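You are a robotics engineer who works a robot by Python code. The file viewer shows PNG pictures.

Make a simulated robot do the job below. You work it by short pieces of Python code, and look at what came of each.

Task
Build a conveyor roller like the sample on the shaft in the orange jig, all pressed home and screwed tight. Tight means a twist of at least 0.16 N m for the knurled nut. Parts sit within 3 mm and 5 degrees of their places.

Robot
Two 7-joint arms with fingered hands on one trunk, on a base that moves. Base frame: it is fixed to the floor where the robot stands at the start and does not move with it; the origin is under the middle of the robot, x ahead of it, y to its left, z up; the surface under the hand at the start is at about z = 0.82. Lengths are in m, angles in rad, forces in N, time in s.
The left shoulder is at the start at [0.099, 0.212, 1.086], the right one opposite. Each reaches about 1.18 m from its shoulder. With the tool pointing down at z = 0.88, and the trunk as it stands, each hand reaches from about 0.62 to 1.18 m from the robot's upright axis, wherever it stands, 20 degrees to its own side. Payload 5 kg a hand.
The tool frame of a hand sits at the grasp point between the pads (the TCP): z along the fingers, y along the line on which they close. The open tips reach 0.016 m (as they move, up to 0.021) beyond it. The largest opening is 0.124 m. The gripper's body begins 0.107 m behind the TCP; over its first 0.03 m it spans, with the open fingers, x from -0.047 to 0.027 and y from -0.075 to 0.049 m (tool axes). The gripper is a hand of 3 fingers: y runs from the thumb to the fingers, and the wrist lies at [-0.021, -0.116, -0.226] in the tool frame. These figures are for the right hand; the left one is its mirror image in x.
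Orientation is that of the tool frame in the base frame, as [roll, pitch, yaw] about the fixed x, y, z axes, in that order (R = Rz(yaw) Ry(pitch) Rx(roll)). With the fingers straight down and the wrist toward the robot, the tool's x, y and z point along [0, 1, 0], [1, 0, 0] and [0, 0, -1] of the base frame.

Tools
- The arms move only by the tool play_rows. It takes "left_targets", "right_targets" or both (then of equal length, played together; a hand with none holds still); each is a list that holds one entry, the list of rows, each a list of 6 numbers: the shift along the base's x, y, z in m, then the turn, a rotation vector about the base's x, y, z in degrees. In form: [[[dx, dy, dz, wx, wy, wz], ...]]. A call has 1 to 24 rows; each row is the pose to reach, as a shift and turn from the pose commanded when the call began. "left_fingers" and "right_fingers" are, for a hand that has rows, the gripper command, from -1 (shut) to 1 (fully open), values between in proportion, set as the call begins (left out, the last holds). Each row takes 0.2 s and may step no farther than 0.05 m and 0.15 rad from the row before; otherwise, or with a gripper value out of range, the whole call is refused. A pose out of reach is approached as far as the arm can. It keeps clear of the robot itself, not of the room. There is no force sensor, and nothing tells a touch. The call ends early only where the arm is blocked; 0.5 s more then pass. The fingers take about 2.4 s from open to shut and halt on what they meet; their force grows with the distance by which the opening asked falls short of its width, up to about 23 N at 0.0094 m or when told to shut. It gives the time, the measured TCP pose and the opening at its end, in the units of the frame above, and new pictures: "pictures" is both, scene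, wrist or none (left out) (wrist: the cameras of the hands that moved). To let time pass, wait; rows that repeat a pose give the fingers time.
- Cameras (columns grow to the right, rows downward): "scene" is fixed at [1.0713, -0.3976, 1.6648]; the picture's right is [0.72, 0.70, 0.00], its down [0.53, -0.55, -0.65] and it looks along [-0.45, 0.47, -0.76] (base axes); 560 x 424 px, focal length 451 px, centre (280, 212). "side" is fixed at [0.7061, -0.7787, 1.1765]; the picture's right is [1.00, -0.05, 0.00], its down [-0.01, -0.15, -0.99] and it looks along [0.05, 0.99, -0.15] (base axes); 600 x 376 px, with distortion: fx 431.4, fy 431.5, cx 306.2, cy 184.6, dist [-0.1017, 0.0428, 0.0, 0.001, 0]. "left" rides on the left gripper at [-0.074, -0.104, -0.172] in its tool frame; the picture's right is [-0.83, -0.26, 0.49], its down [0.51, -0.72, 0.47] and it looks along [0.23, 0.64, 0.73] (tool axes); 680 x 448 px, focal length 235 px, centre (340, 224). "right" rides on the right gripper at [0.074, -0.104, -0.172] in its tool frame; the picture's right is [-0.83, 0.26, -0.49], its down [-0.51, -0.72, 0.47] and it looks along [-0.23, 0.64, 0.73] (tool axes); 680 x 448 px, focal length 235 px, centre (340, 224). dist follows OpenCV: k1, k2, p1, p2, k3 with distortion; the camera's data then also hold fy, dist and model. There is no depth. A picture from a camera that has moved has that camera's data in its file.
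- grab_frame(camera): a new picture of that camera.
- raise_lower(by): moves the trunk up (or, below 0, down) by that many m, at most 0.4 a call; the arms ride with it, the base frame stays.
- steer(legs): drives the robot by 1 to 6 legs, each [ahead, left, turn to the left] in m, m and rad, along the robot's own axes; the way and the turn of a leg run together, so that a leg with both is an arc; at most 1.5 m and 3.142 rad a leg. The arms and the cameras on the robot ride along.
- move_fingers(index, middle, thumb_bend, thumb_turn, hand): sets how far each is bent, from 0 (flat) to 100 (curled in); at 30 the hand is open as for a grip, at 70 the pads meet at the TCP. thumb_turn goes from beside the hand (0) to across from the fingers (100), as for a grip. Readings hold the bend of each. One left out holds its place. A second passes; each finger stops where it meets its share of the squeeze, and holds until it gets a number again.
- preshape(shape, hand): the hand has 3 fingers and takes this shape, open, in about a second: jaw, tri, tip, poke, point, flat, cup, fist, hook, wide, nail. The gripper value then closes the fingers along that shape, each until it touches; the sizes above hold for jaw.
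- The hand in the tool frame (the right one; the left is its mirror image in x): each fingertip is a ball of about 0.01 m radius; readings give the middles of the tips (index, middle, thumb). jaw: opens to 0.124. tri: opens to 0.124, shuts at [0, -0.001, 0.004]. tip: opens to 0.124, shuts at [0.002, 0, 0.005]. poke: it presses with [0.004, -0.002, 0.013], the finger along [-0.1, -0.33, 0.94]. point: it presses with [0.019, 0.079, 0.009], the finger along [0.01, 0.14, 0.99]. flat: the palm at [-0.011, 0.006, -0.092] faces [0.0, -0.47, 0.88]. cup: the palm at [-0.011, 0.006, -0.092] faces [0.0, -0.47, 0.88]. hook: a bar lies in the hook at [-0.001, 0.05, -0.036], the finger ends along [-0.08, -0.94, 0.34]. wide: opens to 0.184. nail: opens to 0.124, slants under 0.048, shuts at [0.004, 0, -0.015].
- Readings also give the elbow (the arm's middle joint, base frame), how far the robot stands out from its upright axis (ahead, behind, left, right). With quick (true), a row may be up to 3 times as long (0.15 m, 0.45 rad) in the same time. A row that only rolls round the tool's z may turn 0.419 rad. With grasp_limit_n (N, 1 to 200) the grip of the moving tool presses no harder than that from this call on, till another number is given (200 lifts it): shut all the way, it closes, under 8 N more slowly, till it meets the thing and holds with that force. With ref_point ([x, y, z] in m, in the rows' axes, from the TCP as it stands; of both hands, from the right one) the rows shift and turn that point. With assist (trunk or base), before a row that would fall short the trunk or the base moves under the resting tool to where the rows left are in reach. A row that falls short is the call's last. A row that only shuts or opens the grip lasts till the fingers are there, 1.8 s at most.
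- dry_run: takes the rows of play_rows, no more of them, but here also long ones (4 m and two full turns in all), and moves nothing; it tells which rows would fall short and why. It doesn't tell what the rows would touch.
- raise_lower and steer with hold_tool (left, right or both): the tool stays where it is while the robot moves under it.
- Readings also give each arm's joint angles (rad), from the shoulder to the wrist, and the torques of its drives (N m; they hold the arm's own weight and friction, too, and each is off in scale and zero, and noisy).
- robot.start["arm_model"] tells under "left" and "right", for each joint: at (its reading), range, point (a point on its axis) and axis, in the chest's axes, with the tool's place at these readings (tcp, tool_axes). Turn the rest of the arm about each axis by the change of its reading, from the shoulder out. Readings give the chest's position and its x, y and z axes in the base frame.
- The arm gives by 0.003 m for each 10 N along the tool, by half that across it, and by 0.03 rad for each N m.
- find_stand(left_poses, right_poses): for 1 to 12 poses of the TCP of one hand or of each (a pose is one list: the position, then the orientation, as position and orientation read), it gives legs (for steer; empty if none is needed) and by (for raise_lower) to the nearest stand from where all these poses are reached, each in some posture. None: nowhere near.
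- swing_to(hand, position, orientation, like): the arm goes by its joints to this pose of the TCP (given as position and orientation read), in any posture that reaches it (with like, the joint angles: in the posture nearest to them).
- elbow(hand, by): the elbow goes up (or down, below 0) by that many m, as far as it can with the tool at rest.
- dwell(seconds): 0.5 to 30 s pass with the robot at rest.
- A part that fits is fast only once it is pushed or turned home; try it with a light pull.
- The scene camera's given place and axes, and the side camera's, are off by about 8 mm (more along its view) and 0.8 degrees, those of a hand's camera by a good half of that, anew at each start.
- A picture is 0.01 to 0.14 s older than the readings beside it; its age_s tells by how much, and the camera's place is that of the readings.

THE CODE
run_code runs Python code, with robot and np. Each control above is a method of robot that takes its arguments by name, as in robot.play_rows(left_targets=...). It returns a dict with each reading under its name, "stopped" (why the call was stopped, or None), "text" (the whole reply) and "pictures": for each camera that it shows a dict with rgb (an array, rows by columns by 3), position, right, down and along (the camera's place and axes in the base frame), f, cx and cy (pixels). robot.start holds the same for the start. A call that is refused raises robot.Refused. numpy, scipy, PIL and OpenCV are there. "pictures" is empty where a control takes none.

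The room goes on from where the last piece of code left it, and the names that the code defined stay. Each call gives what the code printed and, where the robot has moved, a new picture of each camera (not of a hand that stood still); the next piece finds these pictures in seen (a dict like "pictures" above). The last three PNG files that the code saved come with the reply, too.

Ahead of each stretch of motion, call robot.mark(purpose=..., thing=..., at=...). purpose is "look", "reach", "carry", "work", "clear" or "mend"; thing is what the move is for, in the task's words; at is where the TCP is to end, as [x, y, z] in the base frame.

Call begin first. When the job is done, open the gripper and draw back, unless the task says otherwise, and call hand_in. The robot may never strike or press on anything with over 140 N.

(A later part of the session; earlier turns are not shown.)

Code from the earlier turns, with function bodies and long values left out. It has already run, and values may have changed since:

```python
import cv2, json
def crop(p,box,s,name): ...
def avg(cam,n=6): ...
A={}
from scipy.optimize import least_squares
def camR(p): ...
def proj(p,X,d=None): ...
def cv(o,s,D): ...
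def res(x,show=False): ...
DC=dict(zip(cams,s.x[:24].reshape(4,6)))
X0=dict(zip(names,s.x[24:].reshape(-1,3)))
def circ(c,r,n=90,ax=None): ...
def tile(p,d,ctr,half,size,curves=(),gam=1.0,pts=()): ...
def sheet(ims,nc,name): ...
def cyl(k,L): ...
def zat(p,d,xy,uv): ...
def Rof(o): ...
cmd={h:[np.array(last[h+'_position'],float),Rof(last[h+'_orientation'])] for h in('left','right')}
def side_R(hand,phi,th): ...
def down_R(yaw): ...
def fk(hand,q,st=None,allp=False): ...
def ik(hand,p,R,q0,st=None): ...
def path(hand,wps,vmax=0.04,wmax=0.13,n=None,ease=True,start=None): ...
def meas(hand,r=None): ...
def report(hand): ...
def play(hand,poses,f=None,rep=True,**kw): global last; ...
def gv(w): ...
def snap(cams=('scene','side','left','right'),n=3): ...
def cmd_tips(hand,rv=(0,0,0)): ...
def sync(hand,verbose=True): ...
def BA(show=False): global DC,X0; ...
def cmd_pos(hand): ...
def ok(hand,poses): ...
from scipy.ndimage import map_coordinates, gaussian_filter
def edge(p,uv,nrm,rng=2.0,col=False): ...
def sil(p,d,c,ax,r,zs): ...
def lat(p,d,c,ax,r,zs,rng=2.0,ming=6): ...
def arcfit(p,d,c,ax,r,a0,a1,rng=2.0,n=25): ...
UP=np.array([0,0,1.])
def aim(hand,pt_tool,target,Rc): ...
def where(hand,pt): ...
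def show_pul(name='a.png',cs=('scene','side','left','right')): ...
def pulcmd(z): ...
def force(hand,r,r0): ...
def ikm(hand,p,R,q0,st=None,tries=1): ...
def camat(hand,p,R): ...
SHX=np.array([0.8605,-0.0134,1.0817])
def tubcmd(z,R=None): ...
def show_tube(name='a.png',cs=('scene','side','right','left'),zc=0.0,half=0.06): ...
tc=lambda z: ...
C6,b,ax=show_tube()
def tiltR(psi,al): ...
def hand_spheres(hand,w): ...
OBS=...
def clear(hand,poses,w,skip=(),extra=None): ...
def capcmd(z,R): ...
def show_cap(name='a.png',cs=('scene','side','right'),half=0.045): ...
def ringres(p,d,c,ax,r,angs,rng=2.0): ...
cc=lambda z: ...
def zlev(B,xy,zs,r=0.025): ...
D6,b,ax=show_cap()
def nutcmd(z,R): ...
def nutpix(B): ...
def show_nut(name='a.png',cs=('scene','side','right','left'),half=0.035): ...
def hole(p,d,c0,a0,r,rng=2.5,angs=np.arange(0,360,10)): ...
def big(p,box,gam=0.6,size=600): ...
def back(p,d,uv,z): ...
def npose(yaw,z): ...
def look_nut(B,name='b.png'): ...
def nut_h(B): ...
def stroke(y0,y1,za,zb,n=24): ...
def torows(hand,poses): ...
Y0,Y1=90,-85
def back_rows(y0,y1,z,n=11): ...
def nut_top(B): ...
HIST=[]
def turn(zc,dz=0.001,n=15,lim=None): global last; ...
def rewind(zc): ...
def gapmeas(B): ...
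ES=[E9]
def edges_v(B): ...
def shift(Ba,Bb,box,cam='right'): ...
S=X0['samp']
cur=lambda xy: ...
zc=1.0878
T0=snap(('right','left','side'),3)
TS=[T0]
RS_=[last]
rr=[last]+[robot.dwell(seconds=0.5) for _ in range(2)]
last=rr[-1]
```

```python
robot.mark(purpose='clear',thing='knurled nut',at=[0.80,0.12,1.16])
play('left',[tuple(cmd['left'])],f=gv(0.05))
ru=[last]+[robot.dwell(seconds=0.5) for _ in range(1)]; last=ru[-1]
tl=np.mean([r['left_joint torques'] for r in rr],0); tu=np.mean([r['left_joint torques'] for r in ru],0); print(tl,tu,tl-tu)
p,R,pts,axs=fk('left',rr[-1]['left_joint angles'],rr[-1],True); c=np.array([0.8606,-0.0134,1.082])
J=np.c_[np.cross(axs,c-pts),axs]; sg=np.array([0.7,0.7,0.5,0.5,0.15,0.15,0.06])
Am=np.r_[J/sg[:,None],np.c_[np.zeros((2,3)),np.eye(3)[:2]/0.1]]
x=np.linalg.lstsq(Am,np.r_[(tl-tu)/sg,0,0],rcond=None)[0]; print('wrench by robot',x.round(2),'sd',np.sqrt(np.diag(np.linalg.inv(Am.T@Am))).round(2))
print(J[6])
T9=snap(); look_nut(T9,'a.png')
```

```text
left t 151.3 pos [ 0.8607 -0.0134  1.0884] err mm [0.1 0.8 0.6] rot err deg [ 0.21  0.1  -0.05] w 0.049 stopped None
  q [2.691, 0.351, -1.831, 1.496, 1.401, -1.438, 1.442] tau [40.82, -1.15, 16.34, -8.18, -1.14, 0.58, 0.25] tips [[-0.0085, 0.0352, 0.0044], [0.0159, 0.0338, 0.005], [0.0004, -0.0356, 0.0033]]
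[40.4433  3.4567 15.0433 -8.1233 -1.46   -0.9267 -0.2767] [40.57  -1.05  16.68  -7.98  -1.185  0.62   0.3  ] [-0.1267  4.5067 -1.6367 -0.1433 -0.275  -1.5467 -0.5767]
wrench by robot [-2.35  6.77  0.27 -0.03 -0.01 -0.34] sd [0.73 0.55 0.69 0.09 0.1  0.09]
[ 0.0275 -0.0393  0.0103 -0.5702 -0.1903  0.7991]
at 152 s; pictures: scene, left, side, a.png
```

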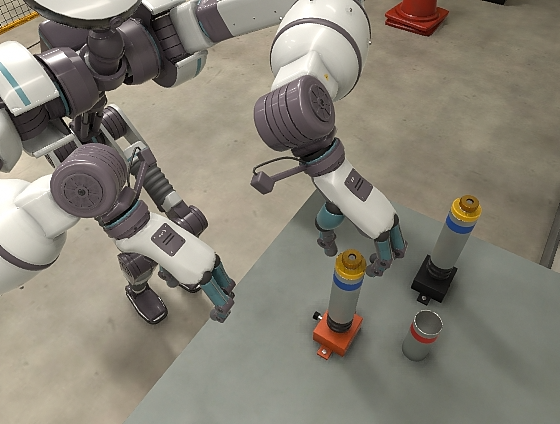

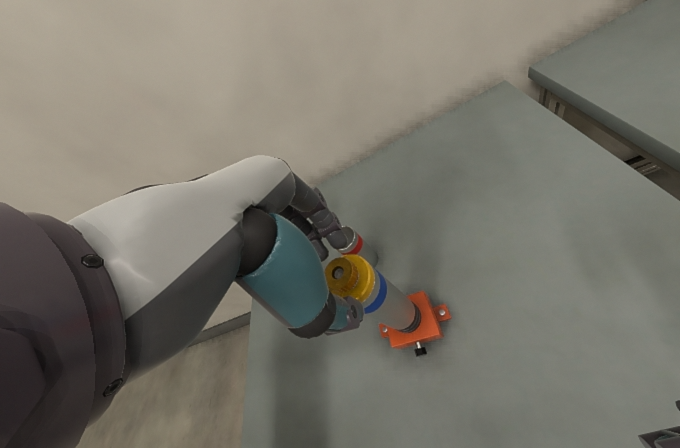

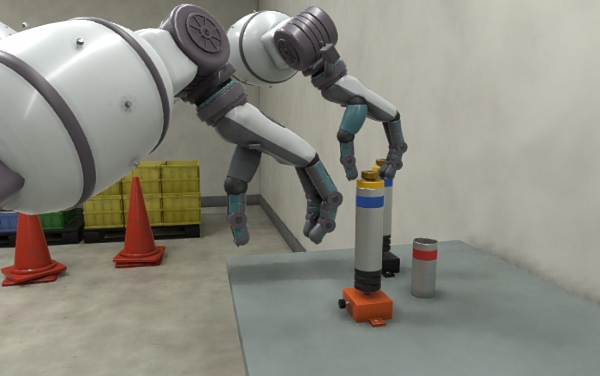

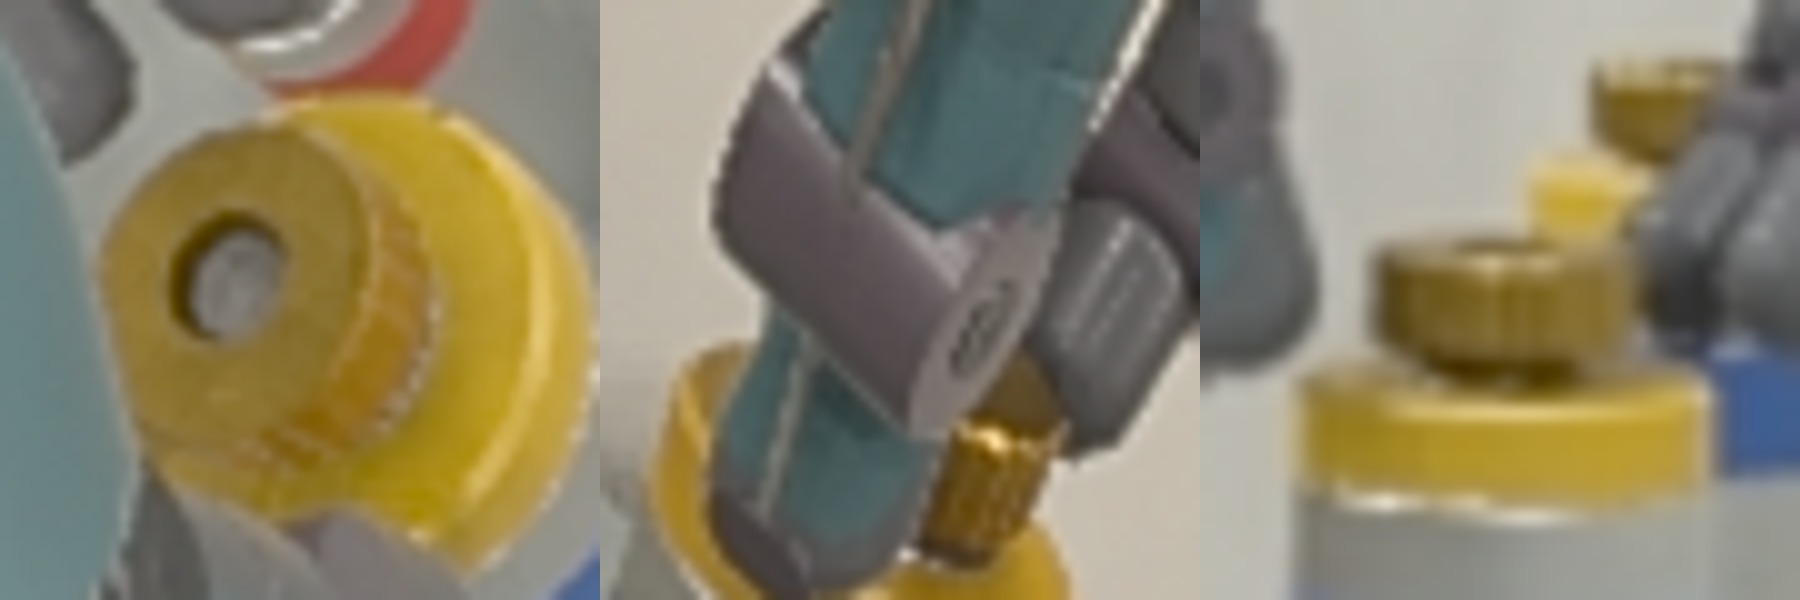

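```python
OBS['tube']=([0.8605,-0.0134],0.025,1.071); OBS['shaft']=([0.8605,-0.0134],0.016,1.086)
p0=cmd['left'][0]; PE=np.array([0.72,0.20,1.15])
pp=path('left',[(p0+[0,0.002,0.035],down_R(18)),([0.81,0.08,1.15],down_R(8)),(PE,down_R(-5))])
print(clear('left',pp,0.05))
if ok('left',pp):
    robot.mark(purpose='clear',thing='knurled nut',at=list(map(float,PE)))
    play('left',pp,f=1.0)
    Z=snap(n=4)
    print('mine  ',zlev(Z['side'],SHX,[0.869,0.9075,1.024,1.044,1.058,1.069]),zlev(Z['side'],SHX,[1.0855],r=0.0),gapmeas(Z))
    print('sample',zlev(A['side'],X0['samp'],[0.869,0.9085,1.025,1.045,1.058,1.071]))
    for z in(-0.165,-0.1,-0.04): print(lat(Z['side'],DC['side'],SHX,UP,0.025,np.linspace(z-.005,z+.005,5),rng=1.5),lat(Z['scene'],DC['scene'],SHX,UP,0.025,np.linspace(z-.005,z+.005,5),rng=1.5))
    sheet([big(Z['scene'],(290,180,500,390),0.85,900),big(Z['side'],(290,145,480,335),0.85,900)],2,'a.png')
    sheet([big(Z['right'],(150,0,370,220),0.85,900),big(A['scene'],(290,180,500,390),0.85,900)],2,'b.png')
```

```text
[(0.013, 'shaft', 6), (0.034, 'shaft', 6), (0.048, 'shaft', 6), (0.067, 'shaft', 6), (0.09, 'shaft', 6), (0.117, 'tube', 6), (0.125, 'samp', 9), (0.134, 'samp', 9), (0.144, 'samp', 9), (0.149, 'samp', 9)]
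left t 154.2 pos [0.7195 0.2007 1.1474] err mm [-0.5  0.7 -2.6] rot err deg [-0.2  -0.3  -0.09] w 0.1223 stopped None
  q [2.63, 0.953, -1.494, 1.944, 1.45, -1.482, 0.92] tau [29.12, -9.82, 17.04, -5.79, -0.87, 1.23, 0.25] tips [[-0.0094, 0.0721, 0.0039], [0.0151, 0.072, 0.005], [-0.0003, -0.0729, 0.0021]]
mine   [0.8682, 0.9073, 1.0236, 1.0431, 1.0581, 1.0706] [1.0868] (np.float64(36.49), np.float64(85.8), np.float64(49.31))
sample [0.8684, 0.908, 1.0241, 1.0434, 1.0585, 1.0717]
{'dirn': array([ 0.98, -0.2 ]), 'shift': np.float64(0.64), 'dr': np.float64(0.09), 'e': (np.float64(-0.55), np.float64(0.73))} {'dirn': array([0.88, 0.48]), 'shift': np.float64(1.64), 'dr': np.float64(0.9), 'e': (np.float64(-0.75), np.float64(2.54))}
{'dirn': array([ 0.98, -0.2 ]), 'shift': np.float64(0.54), 'dr': np.float64(0.18), 'e': (np.float64(-0.36), np.float64(0.72))} {'dirn': array([0.88, 0.48]), 'shift': np.float64(0.18), 'dr': np.float64(-0.18), 'e': (np.float64(-0.35), np.float64(0.0))}
{'dirn': array([ 0.98, -0.2 ]), 'shift': np.float64(0.54), 'dr': np.float64(-0.0), 'e': (np.float64(-0.54), np.float64(0.53))} {'dirn': array([0.88, 0.48]), 'shift': np.float64(0.24), 'dr': np.float64(0.24), 'e': (np.float64(0.0), np.float64(0.49))}
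at 154 s; pictures: scene, left, side, a.png, b.png
```

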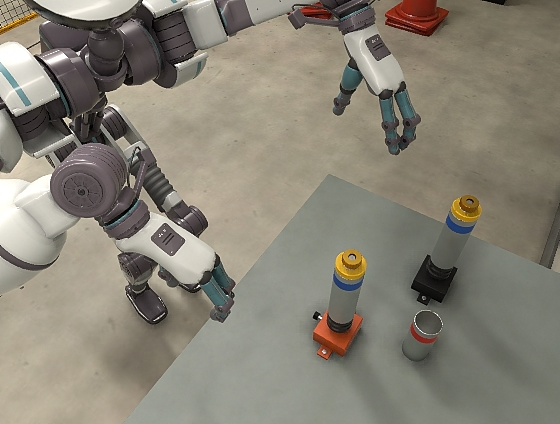

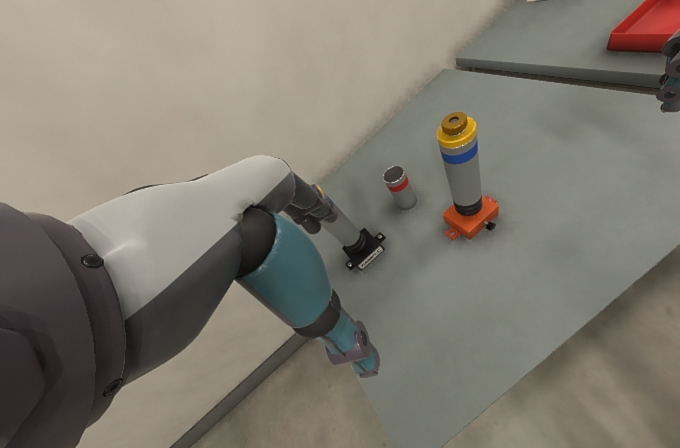

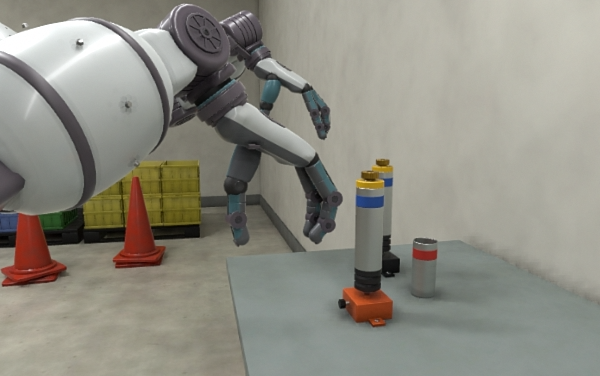

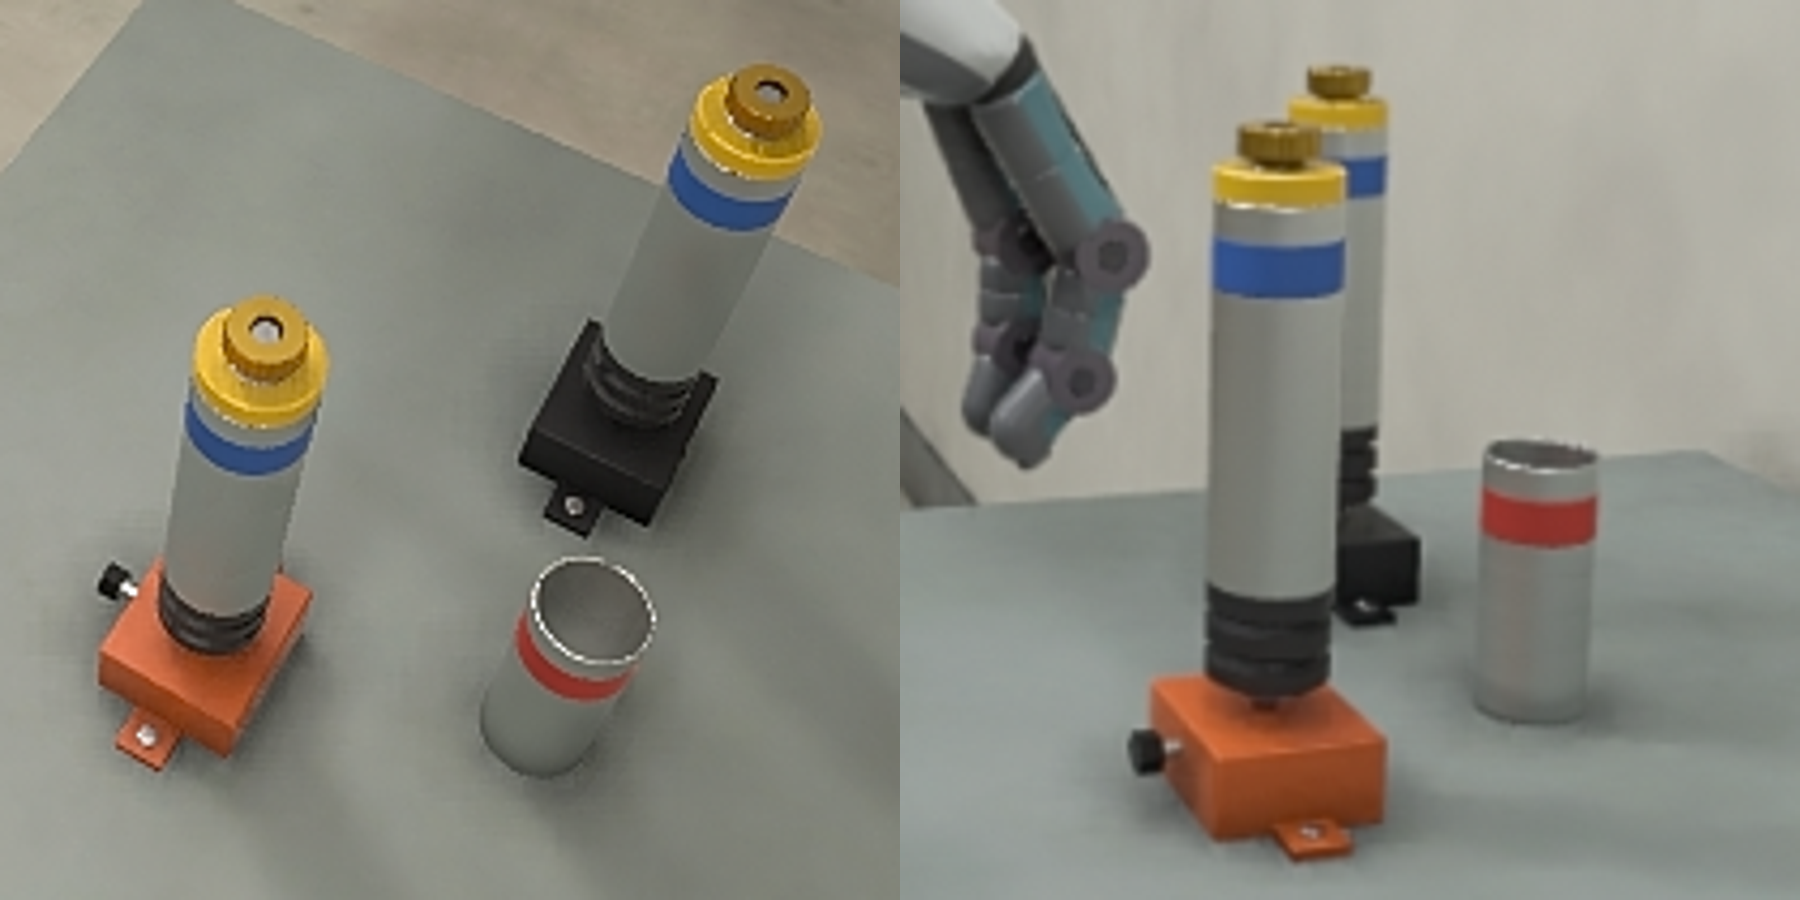

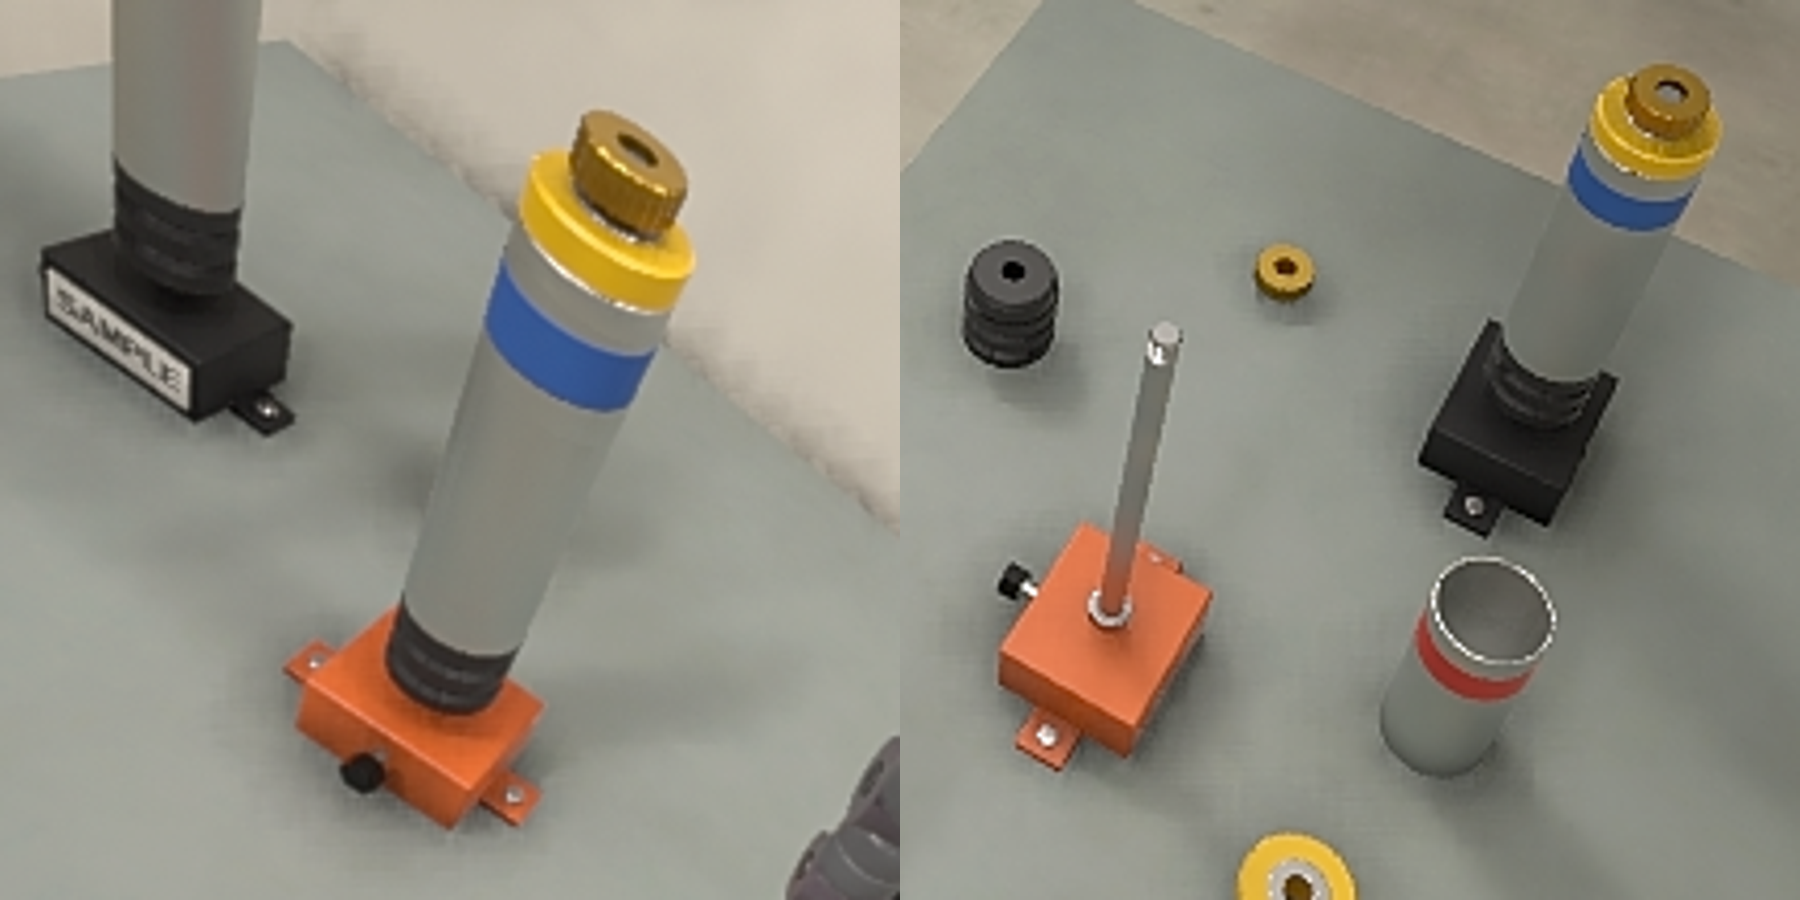

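Request:
hand_in()

```text
Handed in.
```

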